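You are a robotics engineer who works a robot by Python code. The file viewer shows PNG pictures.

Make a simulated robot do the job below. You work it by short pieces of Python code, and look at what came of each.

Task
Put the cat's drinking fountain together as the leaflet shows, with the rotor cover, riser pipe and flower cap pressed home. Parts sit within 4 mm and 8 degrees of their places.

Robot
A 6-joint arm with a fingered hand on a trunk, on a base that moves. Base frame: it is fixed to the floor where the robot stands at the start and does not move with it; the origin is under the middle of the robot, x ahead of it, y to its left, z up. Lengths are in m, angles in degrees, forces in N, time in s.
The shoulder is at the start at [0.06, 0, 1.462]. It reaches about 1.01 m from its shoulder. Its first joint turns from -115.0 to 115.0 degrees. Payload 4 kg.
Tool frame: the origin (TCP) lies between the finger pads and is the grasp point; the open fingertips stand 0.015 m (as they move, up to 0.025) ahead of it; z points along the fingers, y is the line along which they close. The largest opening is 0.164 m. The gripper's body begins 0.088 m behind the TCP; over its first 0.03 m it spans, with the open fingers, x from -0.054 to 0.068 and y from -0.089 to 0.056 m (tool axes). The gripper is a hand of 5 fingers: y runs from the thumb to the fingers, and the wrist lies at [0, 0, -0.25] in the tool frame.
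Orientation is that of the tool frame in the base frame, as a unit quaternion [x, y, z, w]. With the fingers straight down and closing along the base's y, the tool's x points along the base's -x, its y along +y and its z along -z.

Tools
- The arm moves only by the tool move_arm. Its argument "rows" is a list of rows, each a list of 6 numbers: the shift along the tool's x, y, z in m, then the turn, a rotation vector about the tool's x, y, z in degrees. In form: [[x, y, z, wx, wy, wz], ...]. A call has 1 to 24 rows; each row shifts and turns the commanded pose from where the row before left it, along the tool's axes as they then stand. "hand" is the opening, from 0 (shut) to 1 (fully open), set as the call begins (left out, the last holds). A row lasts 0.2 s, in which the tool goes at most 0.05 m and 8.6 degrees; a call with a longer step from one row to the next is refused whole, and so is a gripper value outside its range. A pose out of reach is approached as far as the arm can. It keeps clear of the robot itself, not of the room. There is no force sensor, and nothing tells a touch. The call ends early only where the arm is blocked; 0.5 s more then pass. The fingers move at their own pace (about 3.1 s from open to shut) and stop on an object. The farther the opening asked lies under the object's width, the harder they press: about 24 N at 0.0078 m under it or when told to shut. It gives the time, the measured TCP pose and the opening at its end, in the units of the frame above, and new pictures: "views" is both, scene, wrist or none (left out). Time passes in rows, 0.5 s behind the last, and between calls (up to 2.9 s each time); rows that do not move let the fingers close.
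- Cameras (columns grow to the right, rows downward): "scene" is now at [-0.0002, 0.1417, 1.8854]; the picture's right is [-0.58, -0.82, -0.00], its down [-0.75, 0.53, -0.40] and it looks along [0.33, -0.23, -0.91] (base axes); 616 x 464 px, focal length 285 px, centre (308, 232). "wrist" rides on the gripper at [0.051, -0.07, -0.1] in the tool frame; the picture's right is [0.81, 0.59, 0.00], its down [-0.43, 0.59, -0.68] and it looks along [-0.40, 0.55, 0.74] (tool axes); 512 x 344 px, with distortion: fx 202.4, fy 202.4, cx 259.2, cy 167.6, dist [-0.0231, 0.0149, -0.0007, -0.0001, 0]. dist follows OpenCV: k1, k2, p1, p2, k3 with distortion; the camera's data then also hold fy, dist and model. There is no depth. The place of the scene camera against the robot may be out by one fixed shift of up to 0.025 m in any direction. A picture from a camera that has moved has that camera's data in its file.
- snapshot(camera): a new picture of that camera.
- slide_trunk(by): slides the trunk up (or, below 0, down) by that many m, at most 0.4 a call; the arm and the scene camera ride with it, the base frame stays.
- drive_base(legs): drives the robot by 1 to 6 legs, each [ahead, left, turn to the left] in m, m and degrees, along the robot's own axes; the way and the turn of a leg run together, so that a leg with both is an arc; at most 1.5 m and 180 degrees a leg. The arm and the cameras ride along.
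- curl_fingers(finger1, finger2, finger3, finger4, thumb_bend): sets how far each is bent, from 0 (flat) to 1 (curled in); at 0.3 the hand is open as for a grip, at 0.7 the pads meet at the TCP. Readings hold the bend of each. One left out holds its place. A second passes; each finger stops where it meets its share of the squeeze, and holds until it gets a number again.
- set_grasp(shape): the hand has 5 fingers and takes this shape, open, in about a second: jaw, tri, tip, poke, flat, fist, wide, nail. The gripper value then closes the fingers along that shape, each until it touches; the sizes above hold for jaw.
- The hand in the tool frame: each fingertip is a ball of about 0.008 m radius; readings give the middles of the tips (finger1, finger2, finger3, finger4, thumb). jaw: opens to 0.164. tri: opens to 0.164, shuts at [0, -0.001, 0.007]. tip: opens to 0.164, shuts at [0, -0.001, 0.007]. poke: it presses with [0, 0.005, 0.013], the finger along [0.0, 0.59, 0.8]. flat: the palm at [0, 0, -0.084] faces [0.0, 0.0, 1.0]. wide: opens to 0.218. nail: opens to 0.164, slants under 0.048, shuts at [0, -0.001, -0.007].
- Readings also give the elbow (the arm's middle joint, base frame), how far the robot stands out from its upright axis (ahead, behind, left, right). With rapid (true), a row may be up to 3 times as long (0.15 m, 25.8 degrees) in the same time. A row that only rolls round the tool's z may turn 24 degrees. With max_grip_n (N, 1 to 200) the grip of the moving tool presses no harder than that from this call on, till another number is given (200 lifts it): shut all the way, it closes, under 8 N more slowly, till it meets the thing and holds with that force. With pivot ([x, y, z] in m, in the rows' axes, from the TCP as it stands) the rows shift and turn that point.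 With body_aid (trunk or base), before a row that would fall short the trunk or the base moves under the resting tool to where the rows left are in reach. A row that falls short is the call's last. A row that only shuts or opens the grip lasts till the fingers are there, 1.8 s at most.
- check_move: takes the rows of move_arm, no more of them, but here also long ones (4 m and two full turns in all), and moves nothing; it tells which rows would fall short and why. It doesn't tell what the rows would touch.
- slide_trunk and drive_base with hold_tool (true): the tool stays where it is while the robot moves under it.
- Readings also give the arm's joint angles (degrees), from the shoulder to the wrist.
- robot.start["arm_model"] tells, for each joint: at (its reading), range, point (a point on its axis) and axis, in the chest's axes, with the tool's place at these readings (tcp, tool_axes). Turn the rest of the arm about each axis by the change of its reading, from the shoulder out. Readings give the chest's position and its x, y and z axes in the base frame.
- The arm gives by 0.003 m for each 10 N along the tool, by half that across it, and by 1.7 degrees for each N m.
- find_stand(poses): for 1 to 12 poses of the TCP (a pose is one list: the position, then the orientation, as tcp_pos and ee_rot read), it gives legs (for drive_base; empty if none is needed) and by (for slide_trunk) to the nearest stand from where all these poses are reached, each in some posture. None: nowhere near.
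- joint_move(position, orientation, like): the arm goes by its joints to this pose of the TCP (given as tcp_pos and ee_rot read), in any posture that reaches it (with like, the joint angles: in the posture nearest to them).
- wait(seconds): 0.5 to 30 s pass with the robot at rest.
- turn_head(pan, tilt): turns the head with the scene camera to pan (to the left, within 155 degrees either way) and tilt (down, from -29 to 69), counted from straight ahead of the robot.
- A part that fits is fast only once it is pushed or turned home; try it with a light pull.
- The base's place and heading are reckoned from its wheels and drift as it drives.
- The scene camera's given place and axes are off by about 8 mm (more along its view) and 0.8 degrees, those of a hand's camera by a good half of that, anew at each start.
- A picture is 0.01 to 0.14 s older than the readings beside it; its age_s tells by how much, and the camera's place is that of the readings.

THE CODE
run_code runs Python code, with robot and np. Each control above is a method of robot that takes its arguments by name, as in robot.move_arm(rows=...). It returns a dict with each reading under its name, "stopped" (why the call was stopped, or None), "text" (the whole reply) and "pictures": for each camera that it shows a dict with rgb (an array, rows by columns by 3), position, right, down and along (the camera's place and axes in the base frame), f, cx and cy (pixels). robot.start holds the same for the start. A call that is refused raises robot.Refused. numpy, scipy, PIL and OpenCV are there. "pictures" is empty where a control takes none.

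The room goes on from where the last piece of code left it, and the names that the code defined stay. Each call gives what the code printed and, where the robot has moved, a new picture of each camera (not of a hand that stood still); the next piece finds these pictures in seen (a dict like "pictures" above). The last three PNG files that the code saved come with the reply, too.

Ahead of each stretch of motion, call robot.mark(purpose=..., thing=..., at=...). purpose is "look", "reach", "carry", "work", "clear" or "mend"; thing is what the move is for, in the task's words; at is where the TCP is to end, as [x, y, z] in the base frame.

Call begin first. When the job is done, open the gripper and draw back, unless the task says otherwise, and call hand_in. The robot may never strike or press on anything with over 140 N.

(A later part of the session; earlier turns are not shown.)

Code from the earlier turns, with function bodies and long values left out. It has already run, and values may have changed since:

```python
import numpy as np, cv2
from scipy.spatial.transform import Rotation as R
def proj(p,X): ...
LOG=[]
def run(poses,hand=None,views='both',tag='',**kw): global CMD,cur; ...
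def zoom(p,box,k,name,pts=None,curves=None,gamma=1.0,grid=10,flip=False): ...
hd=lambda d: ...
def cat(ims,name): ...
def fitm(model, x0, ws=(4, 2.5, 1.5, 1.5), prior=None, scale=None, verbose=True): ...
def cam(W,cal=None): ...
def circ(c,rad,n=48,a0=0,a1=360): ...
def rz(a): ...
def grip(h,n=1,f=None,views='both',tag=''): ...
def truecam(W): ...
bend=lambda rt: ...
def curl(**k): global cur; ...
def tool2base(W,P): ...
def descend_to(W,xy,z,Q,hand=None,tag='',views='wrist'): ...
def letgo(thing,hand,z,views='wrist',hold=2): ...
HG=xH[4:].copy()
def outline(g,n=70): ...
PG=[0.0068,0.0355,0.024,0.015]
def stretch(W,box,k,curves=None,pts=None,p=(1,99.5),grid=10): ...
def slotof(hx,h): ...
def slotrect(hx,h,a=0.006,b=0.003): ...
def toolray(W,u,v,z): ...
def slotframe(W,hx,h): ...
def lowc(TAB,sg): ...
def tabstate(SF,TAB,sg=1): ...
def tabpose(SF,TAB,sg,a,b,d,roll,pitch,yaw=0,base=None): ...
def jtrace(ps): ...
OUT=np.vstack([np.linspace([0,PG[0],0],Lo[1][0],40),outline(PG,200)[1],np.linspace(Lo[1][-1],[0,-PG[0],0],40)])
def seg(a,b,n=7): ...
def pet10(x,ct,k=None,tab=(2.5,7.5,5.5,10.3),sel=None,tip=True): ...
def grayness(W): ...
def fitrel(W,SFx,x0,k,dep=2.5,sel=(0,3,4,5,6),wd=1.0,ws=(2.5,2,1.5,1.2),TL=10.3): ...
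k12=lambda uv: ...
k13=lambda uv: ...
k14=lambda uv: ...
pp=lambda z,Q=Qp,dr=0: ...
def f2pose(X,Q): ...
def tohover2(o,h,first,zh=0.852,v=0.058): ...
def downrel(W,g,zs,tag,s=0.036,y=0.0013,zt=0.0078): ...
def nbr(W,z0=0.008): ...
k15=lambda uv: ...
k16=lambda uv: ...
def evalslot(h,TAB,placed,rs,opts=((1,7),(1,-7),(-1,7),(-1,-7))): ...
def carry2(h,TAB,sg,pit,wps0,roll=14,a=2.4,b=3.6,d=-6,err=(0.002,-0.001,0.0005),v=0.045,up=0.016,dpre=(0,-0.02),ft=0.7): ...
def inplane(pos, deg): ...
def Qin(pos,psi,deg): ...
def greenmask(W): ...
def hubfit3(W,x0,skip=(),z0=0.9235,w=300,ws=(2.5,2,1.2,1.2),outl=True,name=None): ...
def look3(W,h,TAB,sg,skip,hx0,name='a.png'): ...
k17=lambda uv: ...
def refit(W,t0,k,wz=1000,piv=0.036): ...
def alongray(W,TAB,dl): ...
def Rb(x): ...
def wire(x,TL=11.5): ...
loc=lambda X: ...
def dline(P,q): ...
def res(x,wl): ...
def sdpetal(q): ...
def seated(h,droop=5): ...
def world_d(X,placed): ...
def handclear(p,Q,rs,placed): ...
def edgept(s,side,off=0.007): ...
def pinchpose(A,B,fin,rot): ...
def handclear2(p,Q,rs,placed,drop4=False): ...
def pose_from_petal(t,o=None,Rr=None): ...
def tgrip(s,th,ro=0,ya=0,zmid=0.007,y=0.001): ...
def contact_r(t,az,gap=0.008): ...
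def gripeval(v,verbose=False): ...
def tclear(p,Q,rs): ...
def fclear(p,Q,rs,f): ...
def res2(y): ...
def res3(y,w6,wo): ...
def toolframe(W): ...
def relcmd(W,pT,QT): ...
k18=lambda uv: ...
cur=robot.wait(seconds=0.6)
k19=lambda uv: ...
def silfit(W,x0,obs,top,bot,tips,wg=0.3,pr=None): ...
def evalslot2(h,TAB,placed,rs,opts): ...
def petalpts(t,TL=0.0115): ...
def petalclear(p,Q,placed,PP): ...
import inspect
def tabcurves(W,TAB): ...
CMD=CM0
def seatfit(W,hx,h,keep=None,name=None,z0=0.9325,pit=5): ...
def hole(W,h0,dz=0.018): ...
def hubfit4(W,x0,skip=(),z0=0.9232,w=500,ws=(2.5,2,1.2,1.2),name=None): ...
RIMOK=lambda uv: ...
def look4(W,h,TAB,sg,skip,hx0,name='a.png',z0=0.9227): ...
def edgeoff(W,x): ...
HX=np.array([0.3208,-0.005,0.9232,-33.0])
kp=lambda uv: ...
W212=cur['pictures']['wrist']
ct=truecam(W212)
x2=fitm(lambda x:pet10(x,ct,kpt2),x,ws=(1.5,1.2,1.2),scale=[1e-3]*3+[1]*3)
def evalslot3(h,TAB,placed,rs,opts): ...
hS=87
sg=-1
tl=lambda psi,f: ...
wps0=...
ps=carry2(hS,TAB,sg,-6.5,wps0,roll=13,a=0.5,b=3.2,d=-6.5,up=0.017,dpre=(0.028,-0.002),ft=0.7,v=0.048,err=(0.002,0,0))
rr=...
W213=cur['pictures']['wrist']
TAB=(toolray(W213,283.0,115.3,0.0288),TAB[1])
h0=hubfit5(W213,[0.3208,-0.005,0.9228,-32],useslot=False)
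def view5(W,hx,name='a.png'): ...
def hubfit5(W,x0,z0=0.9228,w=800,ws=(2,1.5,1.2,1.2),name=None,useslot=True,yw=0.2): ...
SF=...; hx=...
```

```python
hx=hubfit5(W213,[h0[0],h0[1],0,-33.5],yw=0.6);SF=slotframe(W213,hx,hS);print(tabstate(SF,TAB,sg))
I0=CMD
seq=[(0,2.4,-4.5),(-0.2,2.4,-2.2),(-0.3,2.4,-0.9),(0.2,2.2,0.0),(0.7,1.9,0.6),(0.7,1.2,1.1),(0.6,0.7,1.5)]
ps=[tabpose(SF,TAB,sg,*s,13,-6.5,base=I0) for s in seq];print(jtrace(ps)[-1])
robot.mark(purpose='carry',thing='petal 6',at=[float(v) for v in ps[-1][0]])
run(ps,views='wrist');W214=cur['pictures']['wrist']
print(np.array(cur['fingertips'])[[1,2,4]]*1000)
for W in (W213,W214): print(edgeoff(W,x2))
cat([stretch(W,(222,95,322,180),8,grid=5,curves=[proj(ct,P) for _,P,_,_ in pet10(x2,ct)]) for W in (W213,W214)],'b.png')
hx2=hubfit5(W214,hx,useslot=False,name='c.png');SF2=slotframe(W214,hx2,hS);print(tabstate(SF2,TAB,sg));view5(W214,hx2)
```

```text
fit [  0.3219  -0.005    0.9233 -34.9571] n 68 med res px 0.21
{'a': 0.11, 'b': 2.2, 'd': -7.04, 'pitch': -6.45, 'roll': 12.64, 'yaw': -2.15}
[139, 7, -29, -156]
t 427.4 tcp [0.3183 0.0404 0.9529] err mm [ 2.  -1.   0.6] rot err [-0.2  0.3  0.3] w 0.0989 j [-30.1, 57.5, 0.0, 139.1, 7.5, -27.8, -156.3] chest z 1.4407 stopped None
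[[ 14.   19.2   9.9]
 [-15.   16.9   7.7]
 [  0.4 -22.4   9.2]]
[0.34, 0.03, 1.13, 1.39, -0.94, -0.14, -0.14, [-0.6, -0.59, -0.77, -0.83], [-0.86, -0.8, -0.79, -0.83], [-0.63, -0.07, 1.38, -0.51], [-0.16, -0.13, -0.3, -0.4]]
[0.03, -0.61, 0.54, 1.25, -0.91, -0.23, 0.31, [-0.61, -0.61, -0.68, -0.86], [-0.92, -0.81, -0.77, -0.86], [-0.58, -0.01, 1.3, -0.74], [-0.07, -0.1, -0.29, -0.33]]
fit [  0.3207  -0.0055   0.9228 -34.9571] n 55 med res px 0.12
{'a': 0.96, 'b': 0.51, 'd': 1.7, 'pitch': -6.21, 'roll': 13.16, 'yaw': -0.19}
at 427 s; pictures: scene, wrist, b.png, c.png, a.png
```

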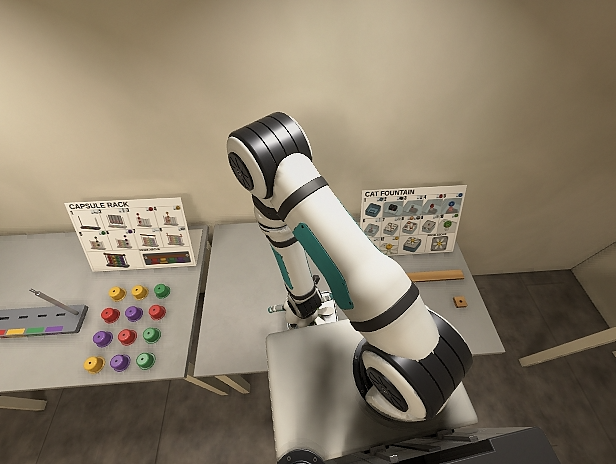

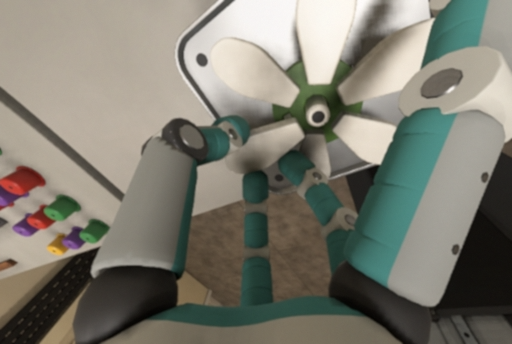

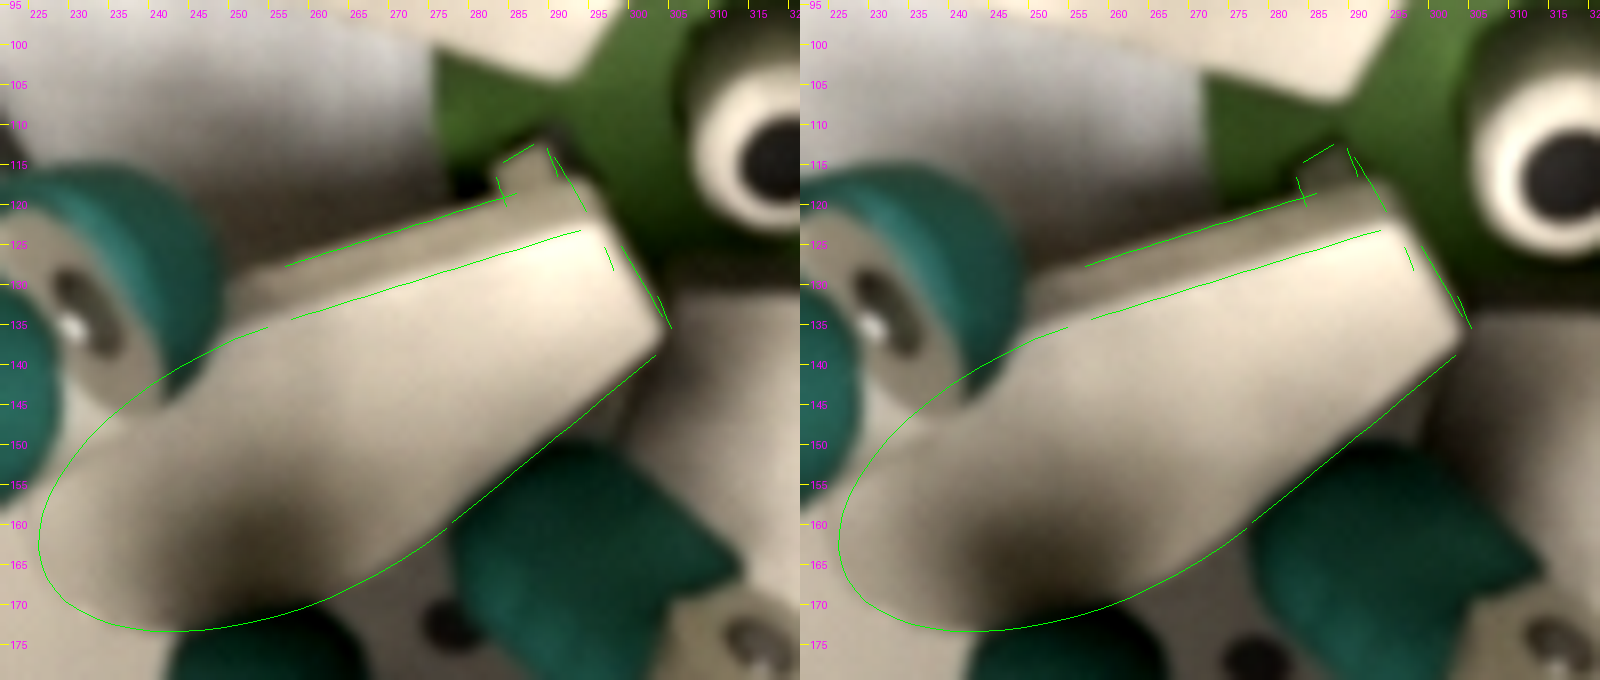

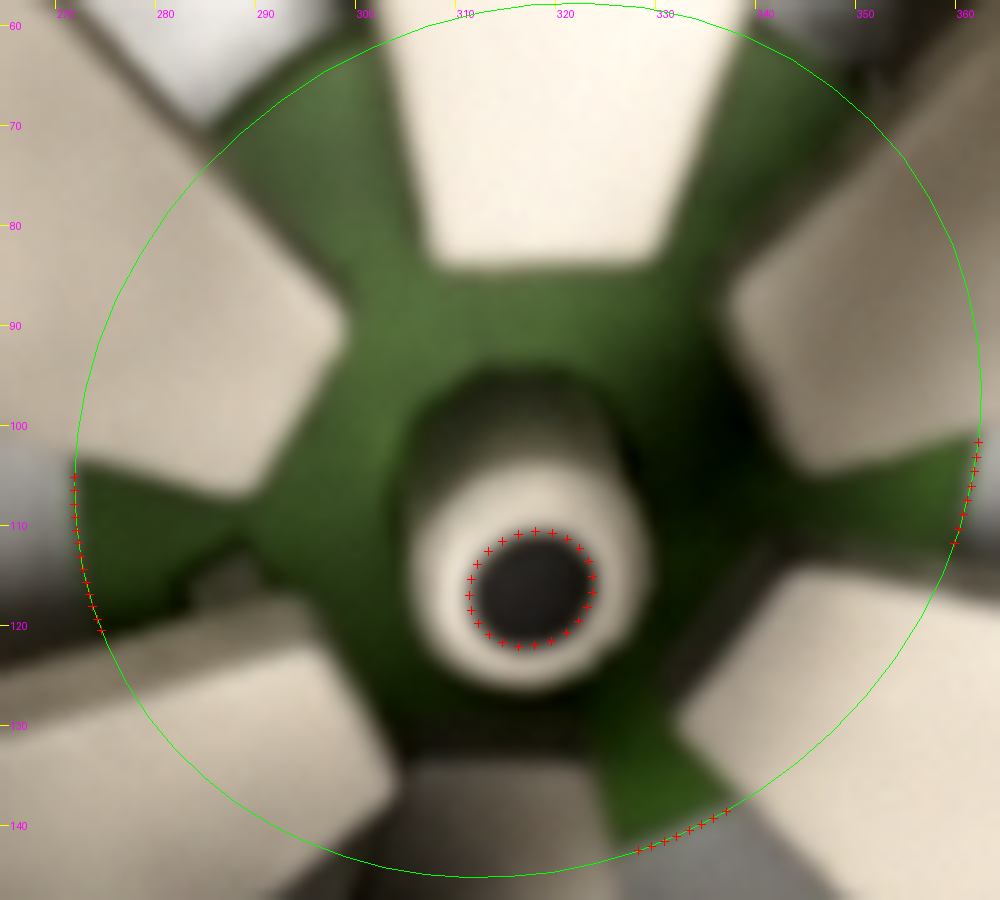

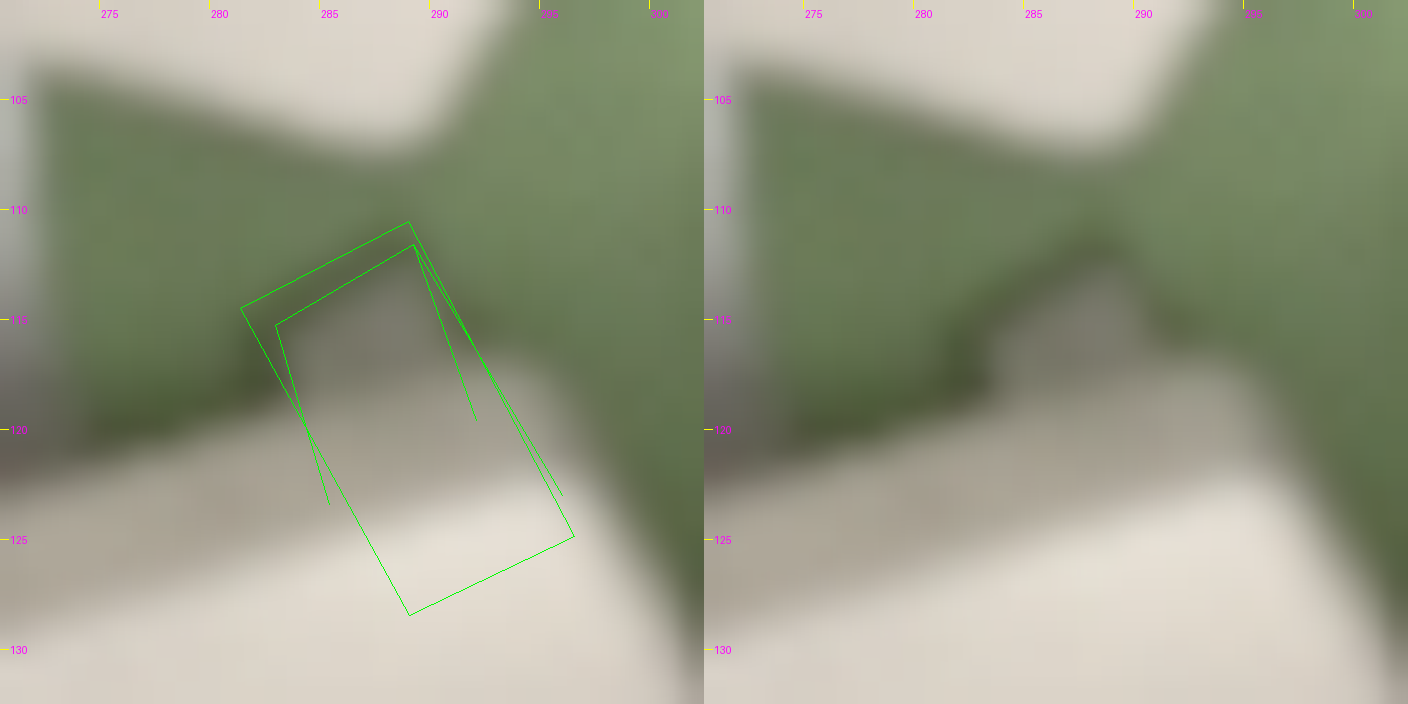

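```python
hx,SF=hx2,SF2;I0=CMD
seq=[(0.7,0.5,2.1,12.8,-6.2,0),(0.5,0.55,2.8,11.8,-5.9,0),(0.4,0.6,3.7,10,-5.4,0),(0.35,0.6,4.5,8.5,-5,0)]
ps=[tabpose(SF,TAB,sg,a,b,d,ro,pi,yaw=yw,base=I0) for a,b,d,ro,pi,yw in seq]
robot.mark(purpose='carry',thing='petal 6',at=[float(v) for v in ps[-1][0]])
run(ps,views='wrist');W215=cur['pictures']['wrist']
print(np.array(cur['fingertips'])[[1,2,4]]*1000);print(edgeoff(W215,x2))
cat([stretch(W,(222,95,322,180),8,grid=5,curves=[proj(ct,P) for _,P,_,_ in pet10(x2,ct)]) for W in (W214,W215)],'b.png')
hx2=hubfit5(W215,hx,useslot=False,name='c.png');SF2=slotframe(W215,hx2,hS);print(tabstate(SF2,TAB,sg));view5(W215,hx2)
```

```text
t 428.5 tcp [0.3221 0.0416 0.9493] err mm [ 3.  -0.8  0.3] rot err [-0.1  0.1  0.2] w 0.0989 j [-28.3, 56.8, 0.0, 136.4, 4.8, -20.0, -155.3] chest z 1.4407 stopped None
[[ 14.   19.2   9.9]
 [-15.   16.9   7.7]
 [  0.4 -22.4   9.2]]
[0.12, -0.34, 0.32, 1.15, -0.87, -0.28, -0.45, [-0.77, -0.72, -0.71, -0.74], [-1.09, -0.95, -0.9, -0.89], [-0.66, -0.25, 0.87, -0.28], [-0.13, -0.11, -0.31, -0.39]]
fit [  0.3202  -0.0052   0.9225 -34.9571] n 49 med res px 0.16
{'a': 0.67, 'b': 1.27, 'd': 4.03, 'pitch': -5.22, 'roll': 8.68, 'yaw': 0.09}
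at 428 s; pictures: scene, wrist, b.png, c.png, a.png
```

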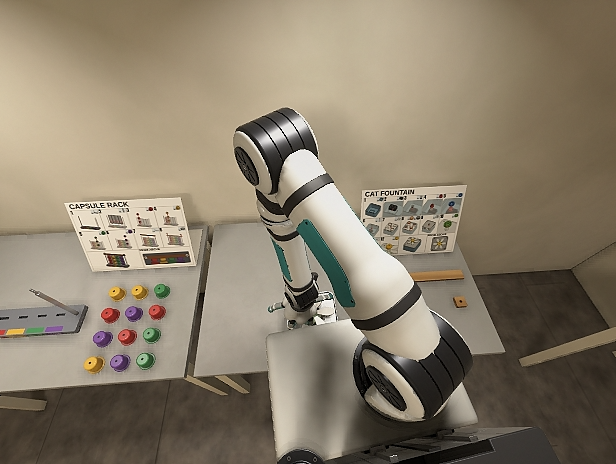

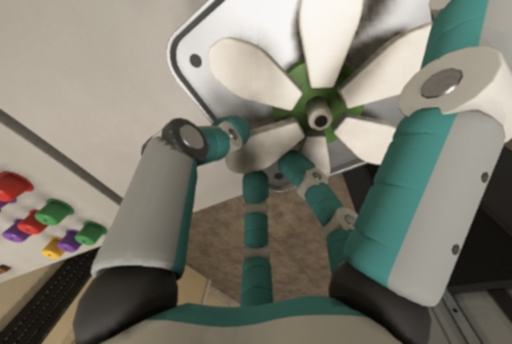

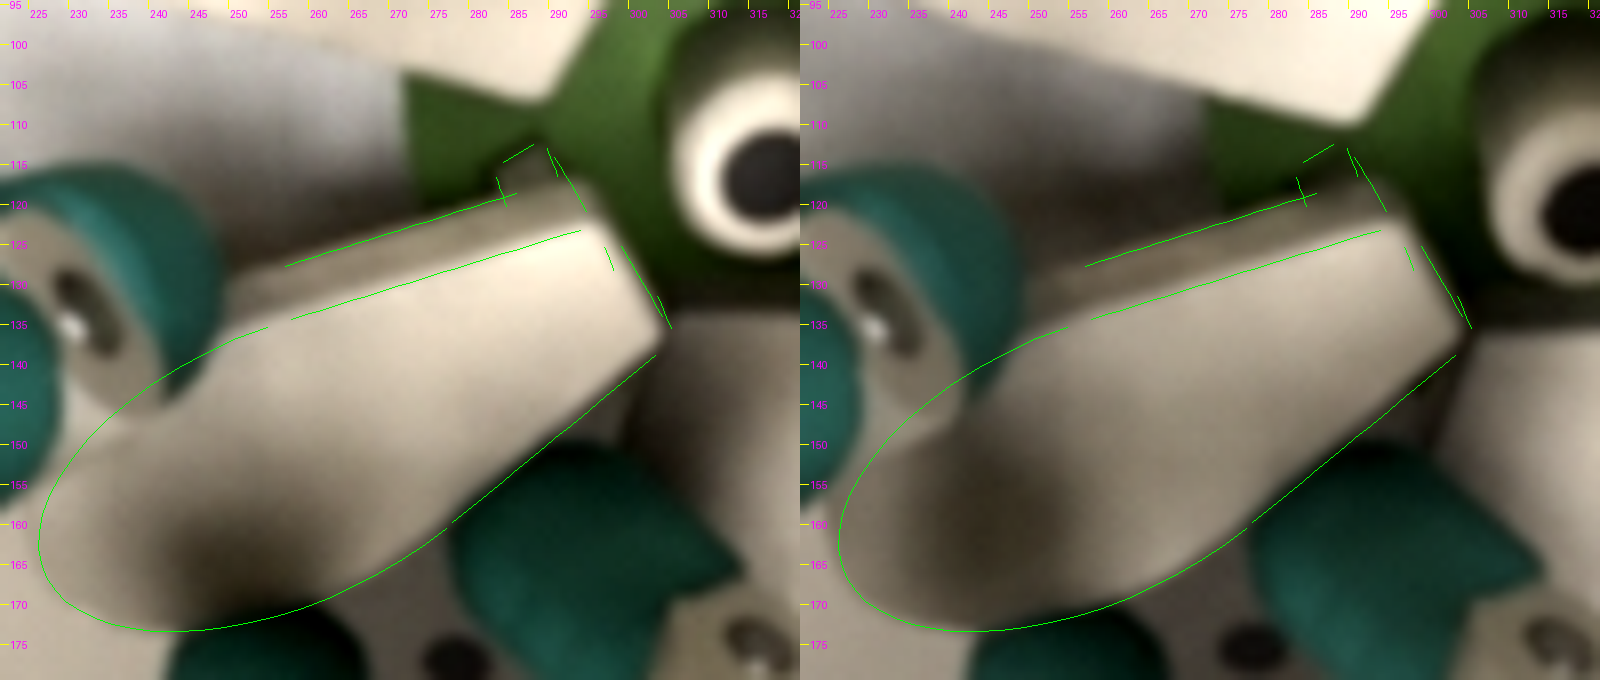

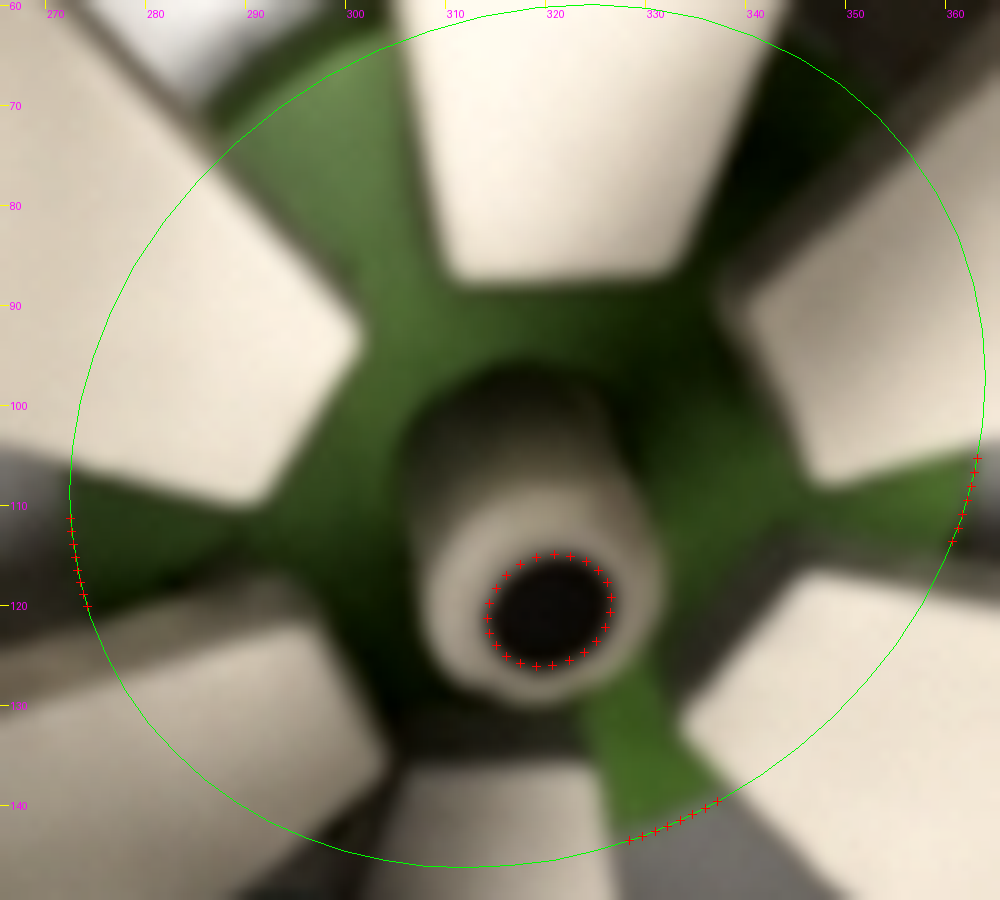

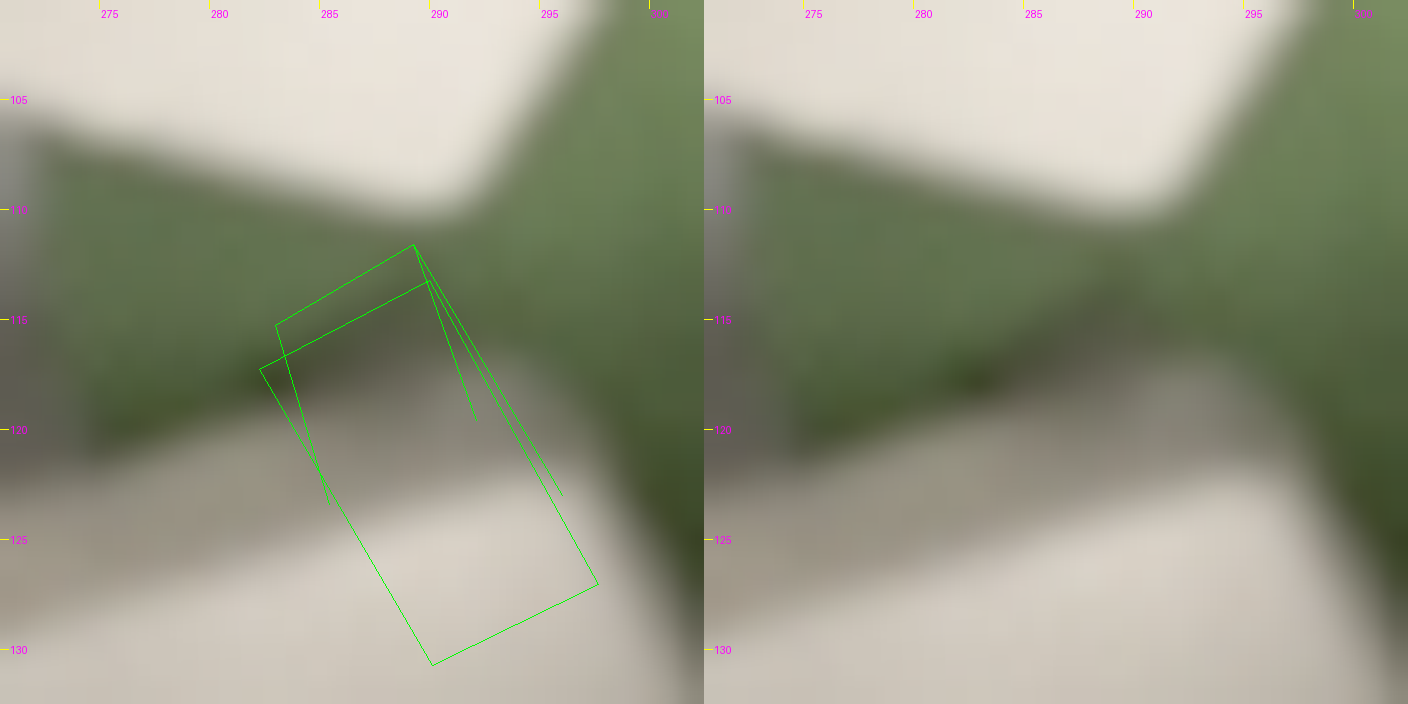

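```python
hx,SF=hx2,SF2;I0=CMD
seq=[(0.55,1.1,4.9,7.3,-4.8,0),(0.5,0.95,5.8,6,-4.4,0),(0.45,0.85,6.7,4.8,-4,0),(0.45,0.75,7.5,3.8,-3.6,0),(0.45,0.7,8.1,3.2,-3.3,0)]
ps=[tabpose(SF,TAB,sg,a,b,d,ro,pi,yaw=yw,base=I0) for a,b,d,ro,pi,yw in seq];print(jtrace(ps))
robot.mark(purpose='carry',thing='petal 6',at=[float(v) for v in ps[-1][0]])
run(ps,views='wrist');W216=cur['pictures']['wrist']
print(np.array(cur['fingertips'])[[1,2,4]]*1000);print(edgeoff(W216,x2))
cat([stretch(W,(222,95,322,180),8,grid=5,curves=[proj(ct,P) for _,P,_,_ in pet10(x2,ct)]) for W in (W215,W216)],'b.png')
hx2=hubfit5(W216,hx,useslot=False,name='c.png');SF2=slotframe(W216,hx2,hS);print(tabstate(SF2,TAB,sg))
```

```text
[[136, 4, -18, -154], [135, 3, -16, -154], [134, 2, -14, -153], [133, 1, -12, -152], [133, 1, -11, -152]]
t 430.0 tcp [0.3238 0.0433 0.9442] err mm [ 2.2 -0.1  0.3] rot err [0.1 0.1 0.3] w 0.0989 j [-26.9, 57.0, 0.0, 132.4, -0.2, -10.5, -151.8] chest z 1.4407 stopped None
[[ 14.   19.2   9.9]
 [-15.   16.9   7.7]
 [  0.4 -22.4   9.2]]
[None, -0.13, -0.72, 1.1, -0.98, -0.44, 0.25, [-0.45, -0.58, -0.75, -0.53], [-0.88, -0.78, -0.89, -0.92], [-0.48, -0.39, 0.27, -0.6], [-0.22, -0.07, -1.22, -0.73]]
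fit [  0.3203  -0.0052   0.9217 -34.9571] n 47 med res px 0.09
{'a': 0.12, 'b': 0.34, 'd': 8.79, 'pitch': -3.52, 'roll': 3.08, 'yaw': -0.11}
at 430 s; pictures: scene, wrist, b.png, c.png
```

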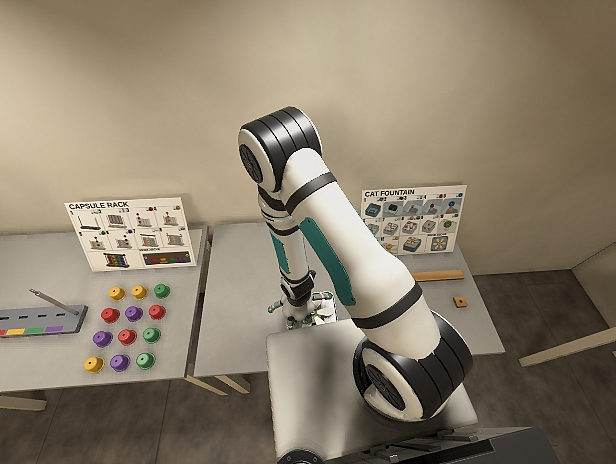

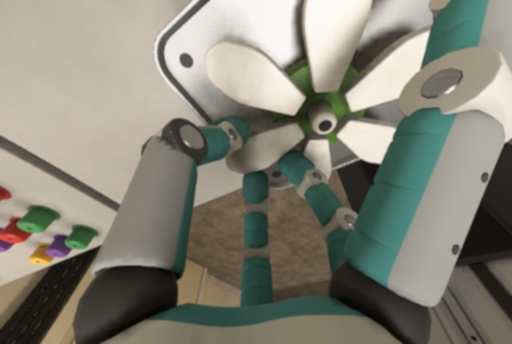

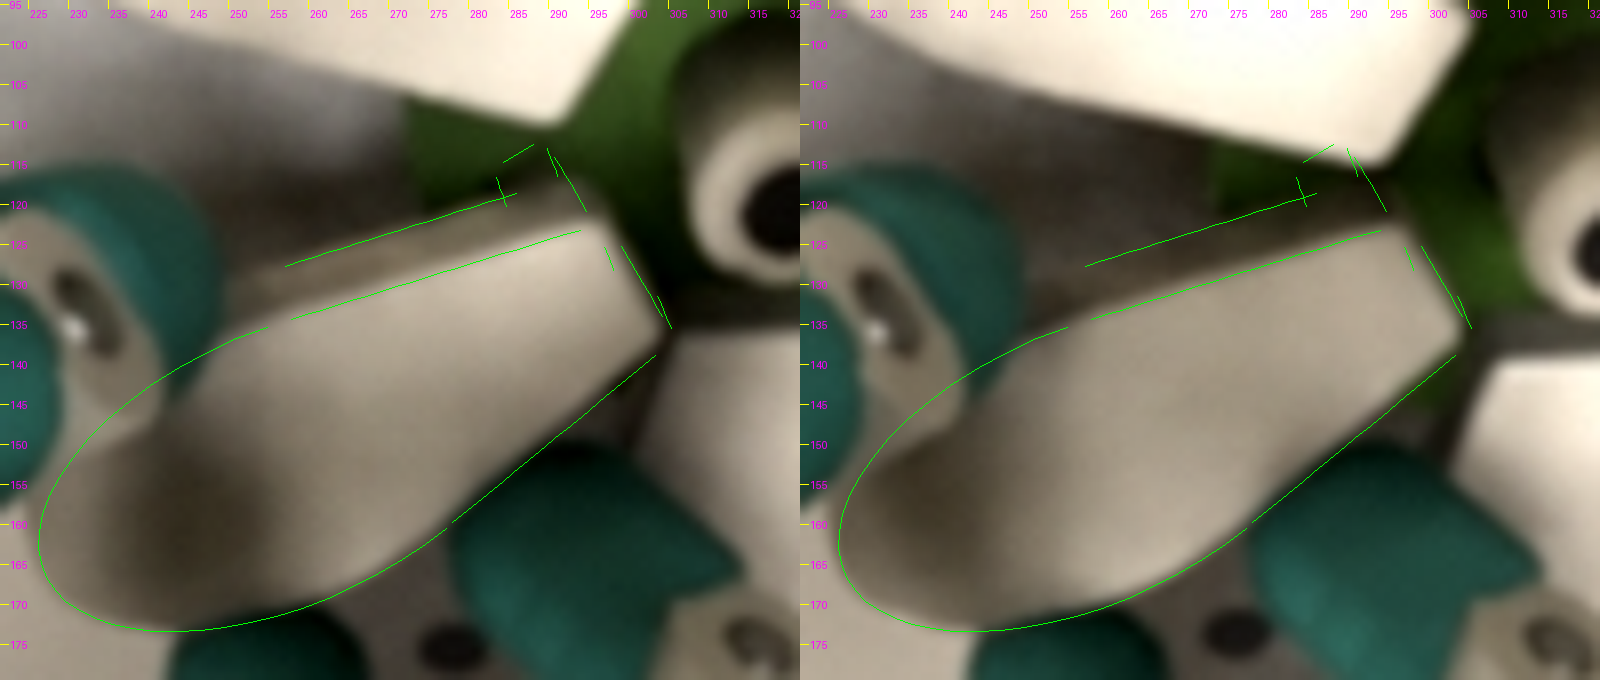

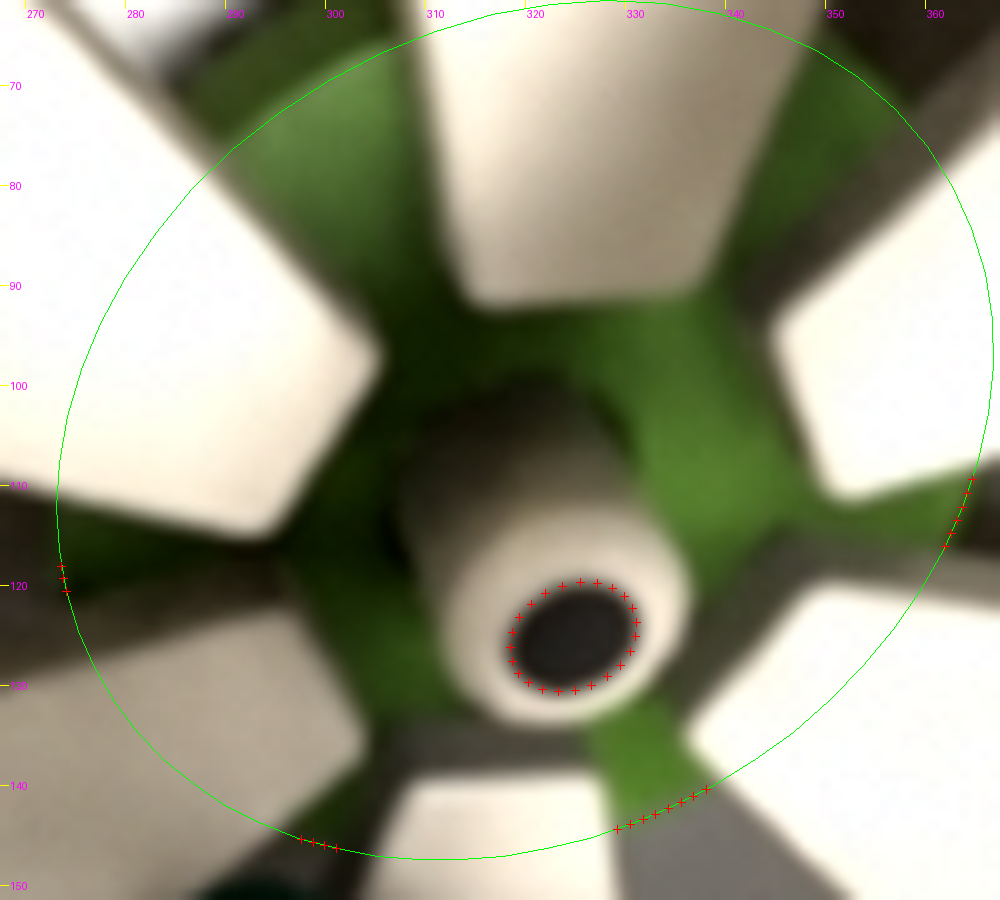

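```python
hx=hx2
robot.mark(purpose='clear',thing='petal 6',at=[float(v) for v in CMD[0]])
curl(finger2=bend(0.025),finger3=bend(0.027),thumb_bend=bend(0.028))
W217=robot.snapshot(camera='wrist')['pictures']['wrist']
cat([stretch(W,(185,30,395,200),4,grid=10) for W in (W216,W217)],'b.png')
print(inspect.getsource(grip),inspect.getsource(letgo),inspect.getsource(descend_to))
print([(t,np.round(c['tcp_pos'],3).tolist(),c.get('shape')) for t,c in LOG if t][:200])
```

```text
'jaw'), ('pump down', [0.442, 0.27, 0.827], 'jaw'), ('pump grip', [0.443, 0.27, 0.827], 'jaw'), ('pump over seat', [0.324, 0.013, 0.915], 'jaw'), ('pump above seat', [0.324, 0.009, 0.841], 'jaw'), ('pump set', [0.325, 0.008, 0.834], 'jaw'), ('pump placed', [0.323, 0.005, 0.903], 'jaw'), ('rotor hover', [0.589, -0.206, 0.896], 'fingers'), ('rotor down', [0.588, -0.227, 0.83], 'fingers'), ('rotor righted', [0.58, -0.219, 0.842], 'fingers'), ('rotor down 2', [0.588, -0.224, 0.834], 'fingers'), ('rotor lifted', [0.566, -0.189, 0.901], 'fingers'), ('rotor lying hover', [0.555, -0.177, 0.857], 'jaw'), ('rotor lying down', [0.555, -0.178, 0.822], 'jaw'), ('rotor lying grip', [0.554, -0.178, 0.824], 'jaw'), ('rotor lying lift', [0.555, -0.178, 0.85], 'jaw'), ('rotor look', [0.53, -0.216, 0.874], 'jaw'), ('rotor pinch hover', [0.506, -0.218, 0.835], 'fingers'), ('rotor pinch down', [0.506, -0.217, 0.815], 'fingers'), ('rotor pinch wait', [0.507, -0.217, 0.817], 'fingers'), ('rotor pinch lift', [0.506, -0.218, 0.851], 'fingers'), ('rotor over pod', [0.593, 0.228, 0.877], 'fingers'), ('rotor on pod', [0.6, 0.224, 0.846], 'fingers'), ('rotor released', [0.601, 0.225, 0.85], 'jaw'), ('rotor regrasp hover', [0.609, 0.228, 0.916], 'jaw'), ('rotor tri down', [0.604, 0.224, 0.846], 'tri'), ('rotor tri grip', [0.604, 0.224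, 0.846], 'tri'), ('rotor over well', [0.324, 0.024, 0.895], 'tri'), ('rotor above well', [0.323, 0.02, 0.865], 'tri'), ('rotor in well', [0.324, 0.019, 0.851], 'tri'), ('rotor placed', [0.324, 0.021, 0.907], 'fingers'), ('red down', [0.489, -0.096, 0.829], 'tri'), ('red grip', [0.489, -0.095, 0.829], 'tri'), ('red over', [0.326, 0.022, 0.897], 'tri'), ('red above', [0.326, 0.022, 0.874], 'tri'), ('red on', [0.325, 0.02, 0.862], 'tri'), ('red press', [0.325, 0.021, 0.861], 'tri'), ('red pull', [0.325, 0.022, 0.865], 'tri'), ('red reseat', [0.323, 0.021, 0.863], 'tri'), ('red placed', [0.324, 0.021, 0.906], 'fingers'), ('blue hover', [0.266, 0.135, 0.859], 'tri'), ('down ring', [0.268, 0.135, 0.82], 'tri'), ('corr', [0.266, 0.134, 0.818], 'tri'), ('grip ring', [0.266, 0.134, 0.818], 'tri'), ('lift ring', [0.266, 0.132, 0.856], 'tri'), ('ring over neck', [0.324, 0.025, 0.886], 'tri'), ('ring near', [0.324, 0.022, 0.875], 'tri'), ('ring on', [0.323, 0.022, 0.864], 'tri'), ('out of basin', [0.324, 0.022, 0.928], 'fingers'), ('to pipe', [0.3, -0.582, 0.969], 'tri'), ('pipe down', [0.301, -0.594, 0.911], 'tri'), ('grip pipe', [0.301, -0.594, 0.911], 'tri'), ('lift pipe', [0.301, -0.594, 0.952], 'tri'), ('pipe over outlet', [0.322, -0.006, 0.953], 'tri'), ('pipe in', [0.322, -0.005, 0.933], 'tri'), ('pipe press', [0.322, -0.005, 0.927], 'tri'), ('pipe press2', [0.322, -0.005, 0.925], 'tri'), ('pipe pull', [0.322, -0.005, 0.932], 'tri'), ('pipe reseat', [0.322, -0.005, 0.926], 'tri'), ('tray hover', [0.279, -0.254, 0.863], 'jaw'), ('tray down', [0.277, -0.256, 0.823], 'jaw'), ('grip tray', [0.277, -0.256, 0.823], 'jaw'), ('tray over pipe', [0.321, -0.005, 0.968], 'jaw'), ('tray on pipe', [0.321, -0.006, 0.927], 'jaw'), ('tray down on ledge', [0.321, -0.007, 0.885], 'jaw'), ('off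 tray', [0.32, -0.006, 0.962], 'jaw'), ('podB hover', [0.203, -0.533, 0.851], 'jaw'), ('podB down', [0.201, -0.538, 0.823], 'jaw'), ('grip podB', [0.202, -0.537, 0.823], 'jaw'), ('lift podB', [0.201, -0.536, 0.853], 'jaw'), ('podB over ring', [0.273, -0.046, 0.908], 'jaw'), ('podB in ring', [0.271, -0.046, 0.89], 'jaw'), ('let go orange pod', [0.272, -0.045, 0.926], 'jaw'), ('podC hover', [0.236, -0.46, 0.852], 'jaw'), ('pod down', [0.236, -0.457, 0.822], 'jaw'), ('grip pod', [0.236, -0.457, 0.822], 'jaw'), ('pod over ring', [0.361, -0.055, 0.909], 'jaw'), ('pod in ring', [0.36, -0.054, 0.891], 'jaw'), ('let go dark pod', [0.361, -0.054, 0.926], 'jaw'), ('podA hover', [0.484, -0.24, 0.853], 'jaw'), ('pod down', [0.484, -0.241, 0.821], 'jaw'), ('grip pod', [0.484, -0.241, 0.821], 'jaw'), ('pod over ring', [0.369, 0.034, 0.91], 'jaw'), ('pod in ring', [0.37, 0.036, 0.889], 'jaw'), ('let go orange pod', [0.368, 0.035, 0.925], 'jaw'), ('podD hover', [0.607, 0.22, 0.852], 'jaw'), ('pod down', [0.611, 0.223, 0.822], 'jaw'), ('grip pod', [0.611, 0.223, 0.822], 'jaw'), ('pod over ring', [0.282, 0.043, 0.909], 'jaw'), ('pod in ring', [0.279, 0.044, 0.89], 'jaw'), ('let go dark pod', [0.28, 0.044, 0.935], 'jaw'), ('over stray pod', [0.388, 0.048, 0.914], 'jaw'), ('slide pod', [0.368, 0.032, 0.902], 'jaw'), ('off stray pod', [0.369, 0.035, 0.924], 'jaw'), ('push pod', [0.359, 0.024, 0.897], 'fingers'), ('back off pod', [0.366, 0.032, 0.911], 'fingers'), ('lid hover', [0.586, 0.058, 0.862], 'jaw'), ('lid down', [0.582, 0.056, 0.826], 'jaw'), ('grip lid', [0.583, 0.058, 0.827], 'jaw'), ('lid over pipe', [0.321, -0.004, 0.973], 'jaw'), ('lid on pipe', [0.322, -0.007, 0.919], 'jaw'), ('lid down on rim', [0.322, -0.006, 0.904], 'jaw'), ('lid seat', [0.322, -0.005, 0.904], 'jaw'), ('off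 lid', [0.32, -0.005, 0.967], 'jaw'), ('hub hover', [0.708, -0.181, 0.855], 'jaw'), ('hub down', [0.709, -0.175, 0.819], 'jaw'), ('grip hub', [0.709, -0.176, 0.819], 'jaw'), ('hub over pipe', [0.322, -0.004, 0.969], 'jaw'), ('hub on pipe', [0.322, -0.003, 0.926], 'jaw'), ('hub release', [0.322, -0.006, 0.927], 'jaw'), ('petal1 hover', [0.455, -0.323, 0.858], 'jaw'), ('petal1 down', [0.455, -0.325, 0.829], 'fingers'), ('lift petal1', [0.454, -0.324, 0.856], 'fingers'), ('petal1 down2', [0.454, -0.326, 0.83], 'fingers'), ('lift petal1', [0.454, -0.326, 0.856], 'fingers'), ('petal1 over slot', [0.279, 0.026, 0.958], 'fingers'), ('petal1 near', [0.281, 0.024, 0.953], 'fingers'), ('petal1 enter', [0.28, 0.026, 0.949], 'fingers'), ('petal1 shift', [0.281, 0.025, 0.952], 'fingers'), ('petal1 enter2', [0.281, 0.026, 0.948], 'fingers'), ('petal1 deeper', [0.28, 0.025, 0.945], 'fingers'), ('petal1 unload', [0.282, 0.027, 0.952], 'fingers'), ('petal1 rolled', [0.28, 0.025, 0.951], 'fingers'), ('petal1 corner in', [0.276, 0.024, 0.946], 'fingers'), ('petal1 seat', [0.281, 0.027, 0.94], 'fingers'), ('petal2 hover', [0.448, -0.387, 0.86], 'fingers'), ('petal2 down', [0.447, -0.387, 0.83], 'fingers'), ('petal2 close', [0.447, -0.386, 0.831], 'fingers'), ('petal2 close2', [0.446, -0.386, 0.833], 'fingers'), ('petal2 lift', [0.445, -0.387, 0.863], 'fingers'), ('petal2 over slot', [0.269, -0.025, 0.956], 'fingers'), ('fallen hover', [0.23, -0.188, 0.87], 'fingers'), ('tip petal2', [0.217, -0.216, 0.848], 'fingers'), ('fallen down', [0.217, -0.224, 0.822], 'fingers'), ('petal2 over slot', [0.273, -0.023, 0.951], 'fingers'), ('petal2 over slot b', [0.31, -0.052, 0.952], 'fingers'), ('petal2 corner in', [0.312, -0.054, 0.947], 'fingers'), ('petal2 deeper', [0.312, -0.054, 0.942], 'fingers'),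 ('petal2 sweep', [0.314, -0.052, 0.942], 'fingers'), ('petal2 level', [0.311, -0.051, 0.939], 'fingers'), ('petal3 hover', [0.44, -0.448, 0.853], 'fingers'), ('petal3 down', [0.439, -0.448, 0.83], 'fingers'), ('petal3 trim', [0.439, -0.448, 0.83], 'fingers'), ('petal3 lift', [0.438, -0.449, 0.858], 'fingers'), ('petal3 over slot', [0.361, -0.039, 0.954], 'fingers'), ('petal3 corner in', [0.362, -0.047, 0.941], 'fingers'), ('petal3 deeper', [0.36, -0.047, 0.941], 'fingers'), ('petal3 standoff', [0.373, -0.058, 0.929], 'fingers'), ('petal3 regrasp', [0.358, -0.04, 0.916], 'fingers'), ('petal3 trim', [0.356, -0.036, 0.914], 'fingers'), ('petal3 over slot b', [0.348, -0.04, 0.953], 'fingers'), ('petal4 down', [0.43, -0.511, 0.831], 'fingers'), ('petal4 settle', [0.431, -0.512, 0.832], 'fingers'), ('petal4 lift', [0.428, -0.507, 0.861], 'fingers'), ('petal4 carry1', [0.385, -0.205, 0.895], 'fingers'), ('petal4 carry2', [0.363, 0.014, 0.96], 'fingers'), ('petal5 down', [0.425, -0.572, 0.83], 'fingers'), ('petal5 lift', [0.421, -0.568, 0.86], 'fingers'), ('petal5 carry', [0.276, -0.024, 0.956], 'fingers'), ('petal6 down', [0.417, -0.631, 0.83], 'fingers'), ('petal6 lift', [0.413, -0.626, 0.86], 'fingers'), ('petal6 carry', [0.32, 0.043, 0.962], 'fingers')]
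at 431 s; pictures: scene, wrist, b.png
```

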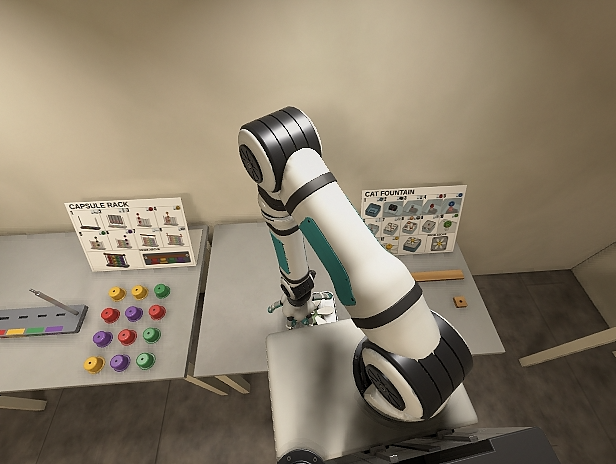

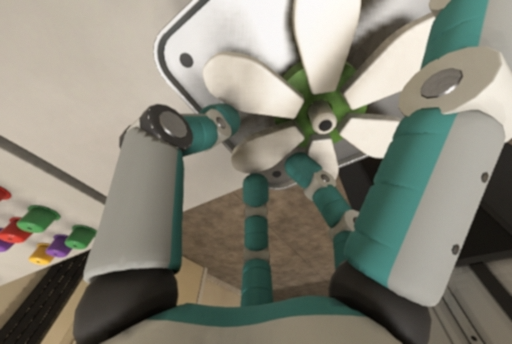

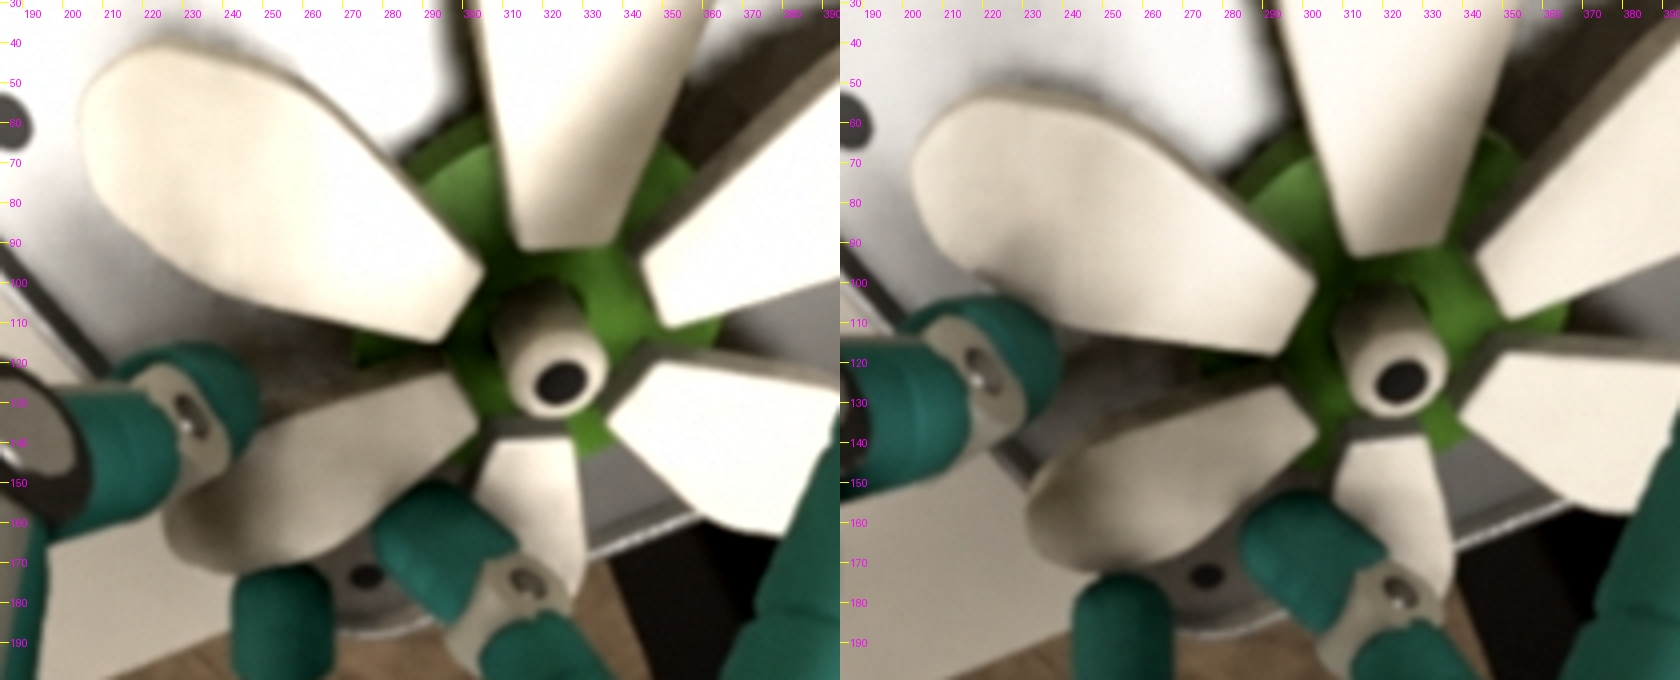

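```python
def flowerfit(W,hx,heads,keep=None,name=None,box=(190,0,410,190),k=5):
    c=cam(W);L=outline(PG);w0=PG[0]*1000;cv=[];out=[]
    for h in heads:
        def m(x):   # x: r,t,z,dyaw,droop
            o=np.array(hx[:3])+rz(h).apply(np.array(x[:3])/1000);Rr=rz(h+x[3])*R.from_euler('y',x[4],degrees=True)
            P=[o+Rr.apply(q) for q in L]+[o+Rr.apply(seg((0,-w0,0),(0,w0,0)))];res=[]
            for q in P:
                uv=proj(c,q);tg=np.gradient(uv,axis=0);n=np.stack([tg[:,1],-tg[:,0]],1);cen=proj(c,o+Rr.apply([0.03,0,0]))[0]
                res.append((c,q,None,keep))
            return res
        x=fitm(m,[15.2,0,8.3,0,5],ws=(3.5,2,1.2,1.2),scale=[1]*5,prior=lambda x:np.array([(x[0]-15.2)*0.5,x[1]*0.1,(x[2]-8.3)*0.3,(x[4]-5)*0.4]),verbose=False)
        print('petal',round(h),'root r,t,z',np.round(x[:3],1),'heading',round(h+x[3],1),'droop',round(x[4],1),'| by root',round(h+np.degrees(x[1]/15.2)%360 if 0 else h+np.degrees((x[1]+5*np.radians(x[3]))/20),1))
        cv+=[proj(c,P) for _,P,_,_ in m(x)];out.append(x)
    if name: stretch(W,box,k,curves=cv).save(name)
    return out
print(np.array(cur['fingertips'])[[1,2,4]]*1000)
hx=hubfit5(W217,[*hx[:3],-29.5],useslot=False,z0=0.9222)
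kf=lambda uv:(uv[:,1]>3)&(uv[:,0]<397)&~((uv[:,0]<242)&(uv[:,1]>100)&(uv[:,1]<150))&~((uv[:,0]>280)&(uv[:,0]<325)&(uv[:,1]>149))&(uv[:,1]<172)
F=flowerfit(W217,hx,[30.5,-29.5,-89.5,-149.5,150.5,90.5],kf,'a.png')
for i in (1,2,4):
    X=tool2base(W217,np.array(cur['fingertips'][i]));print(i+1,'r',round(1000*np.linalg.norm(X[:2]-hx[:2]),1),'heading',round(hd(X-hx[:3]),1),'z above hub',round(1000*(X[2]-hx[2]),1))
```

```text
[[ 17.   23.    8. ]
 [-17.1  21.4   8.3]
 [  0.1 -31.1   7.7]]
fit [  0.3207  -0.0054   0.9223 -29.5   ] n 50 med res px 0.1
petal 30 root r,t,z [15.1  1.4  7.3] heading 32.4 droop 4.9 | by root 34.9
petal -30 root r,t,z [14.5 -0.6  6.1] heading -28.4 droop 4.9 | by root -30.9
petal -90 root r,t,z [16.7 -3.7  2.8] heading -88.6 droop 5.3 | by root -100.0
petal -150 root r,t,z [19.5 -1.2  4.4] heading -148.0 droop 2.9 | by root -152.5
petal 150 root r,t,z [17.7  1.   7. ] heading 151.7 droop 3.3 | by root 153.6
petal 90 root r,t,z [17.1  3.6  5. ] heading 90.5 droop 2.7 | by root 100.8
2 r 38.6 heading 123.9 z above hub 11.6
3 r 68.9 heading 106.3 z above hub 11.6
5 r 58.1 heading 55.5 z above hub 12.9
at 431 s; pictures: a.png
```

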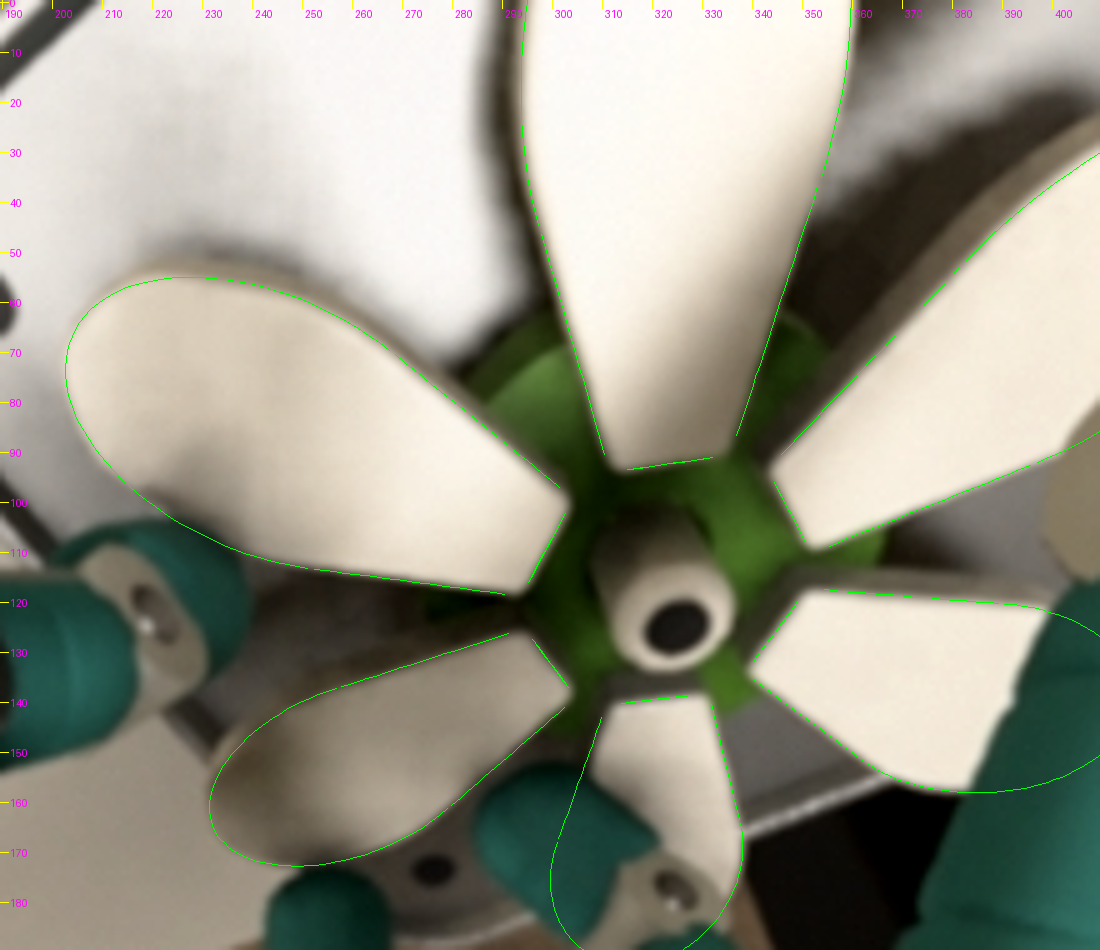

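```python
def edgegap(X,h):
    q=rz(-h).apply(X-hx[:3])-[0.0152,0,0];dd=np.linalg.norm(OUT[:,:2]-q[:2],axis=1);i=dd.argmin();zt=0.008-(OUT[i,0]-0.005)*np.tan(np.radians(4.5))
    return np.hypot(dd[i],max(q[2]-zt,0))-0.008
t2=np.array(cur['fingertips'][1]);u2=t2[:2]/np.linalg.norm(t2[:2])
print('gap to P1 now',edgegap(tool2base(W217,t2),151.7)*1000)
for r in (0.0286,0.025,0.022,0.020,0.018,0.016):
    X=tool2base(W217,np.r_[u2*r,0.0073]);hs=np.arange(91,70,-0.25);gp=np.array([edgegap(X,h) for h in hs])
    print(r,'gap now',round(edgegap(X,90.5)*1000,1),'pushes P6 to',hs[np.argmax(gp>=0)])
```

```text
gap to P1 now -0.3881628004284805
0.0286 gap now 3.0 pushes P6 to 91.0
0.025 gap now 0.3 pushes P6 to 91.0
0.022 gap now -1.4 pushes P6 to 87.0
0.02 gap now -2.1 pushes P6 to 84.25
0.018 gap now -2.1 pushes P6 to 81.75
0.016 gap now -1.6 pushes P6 to 79.5
at 431 s; pictures: none, as the robot has not moved
```

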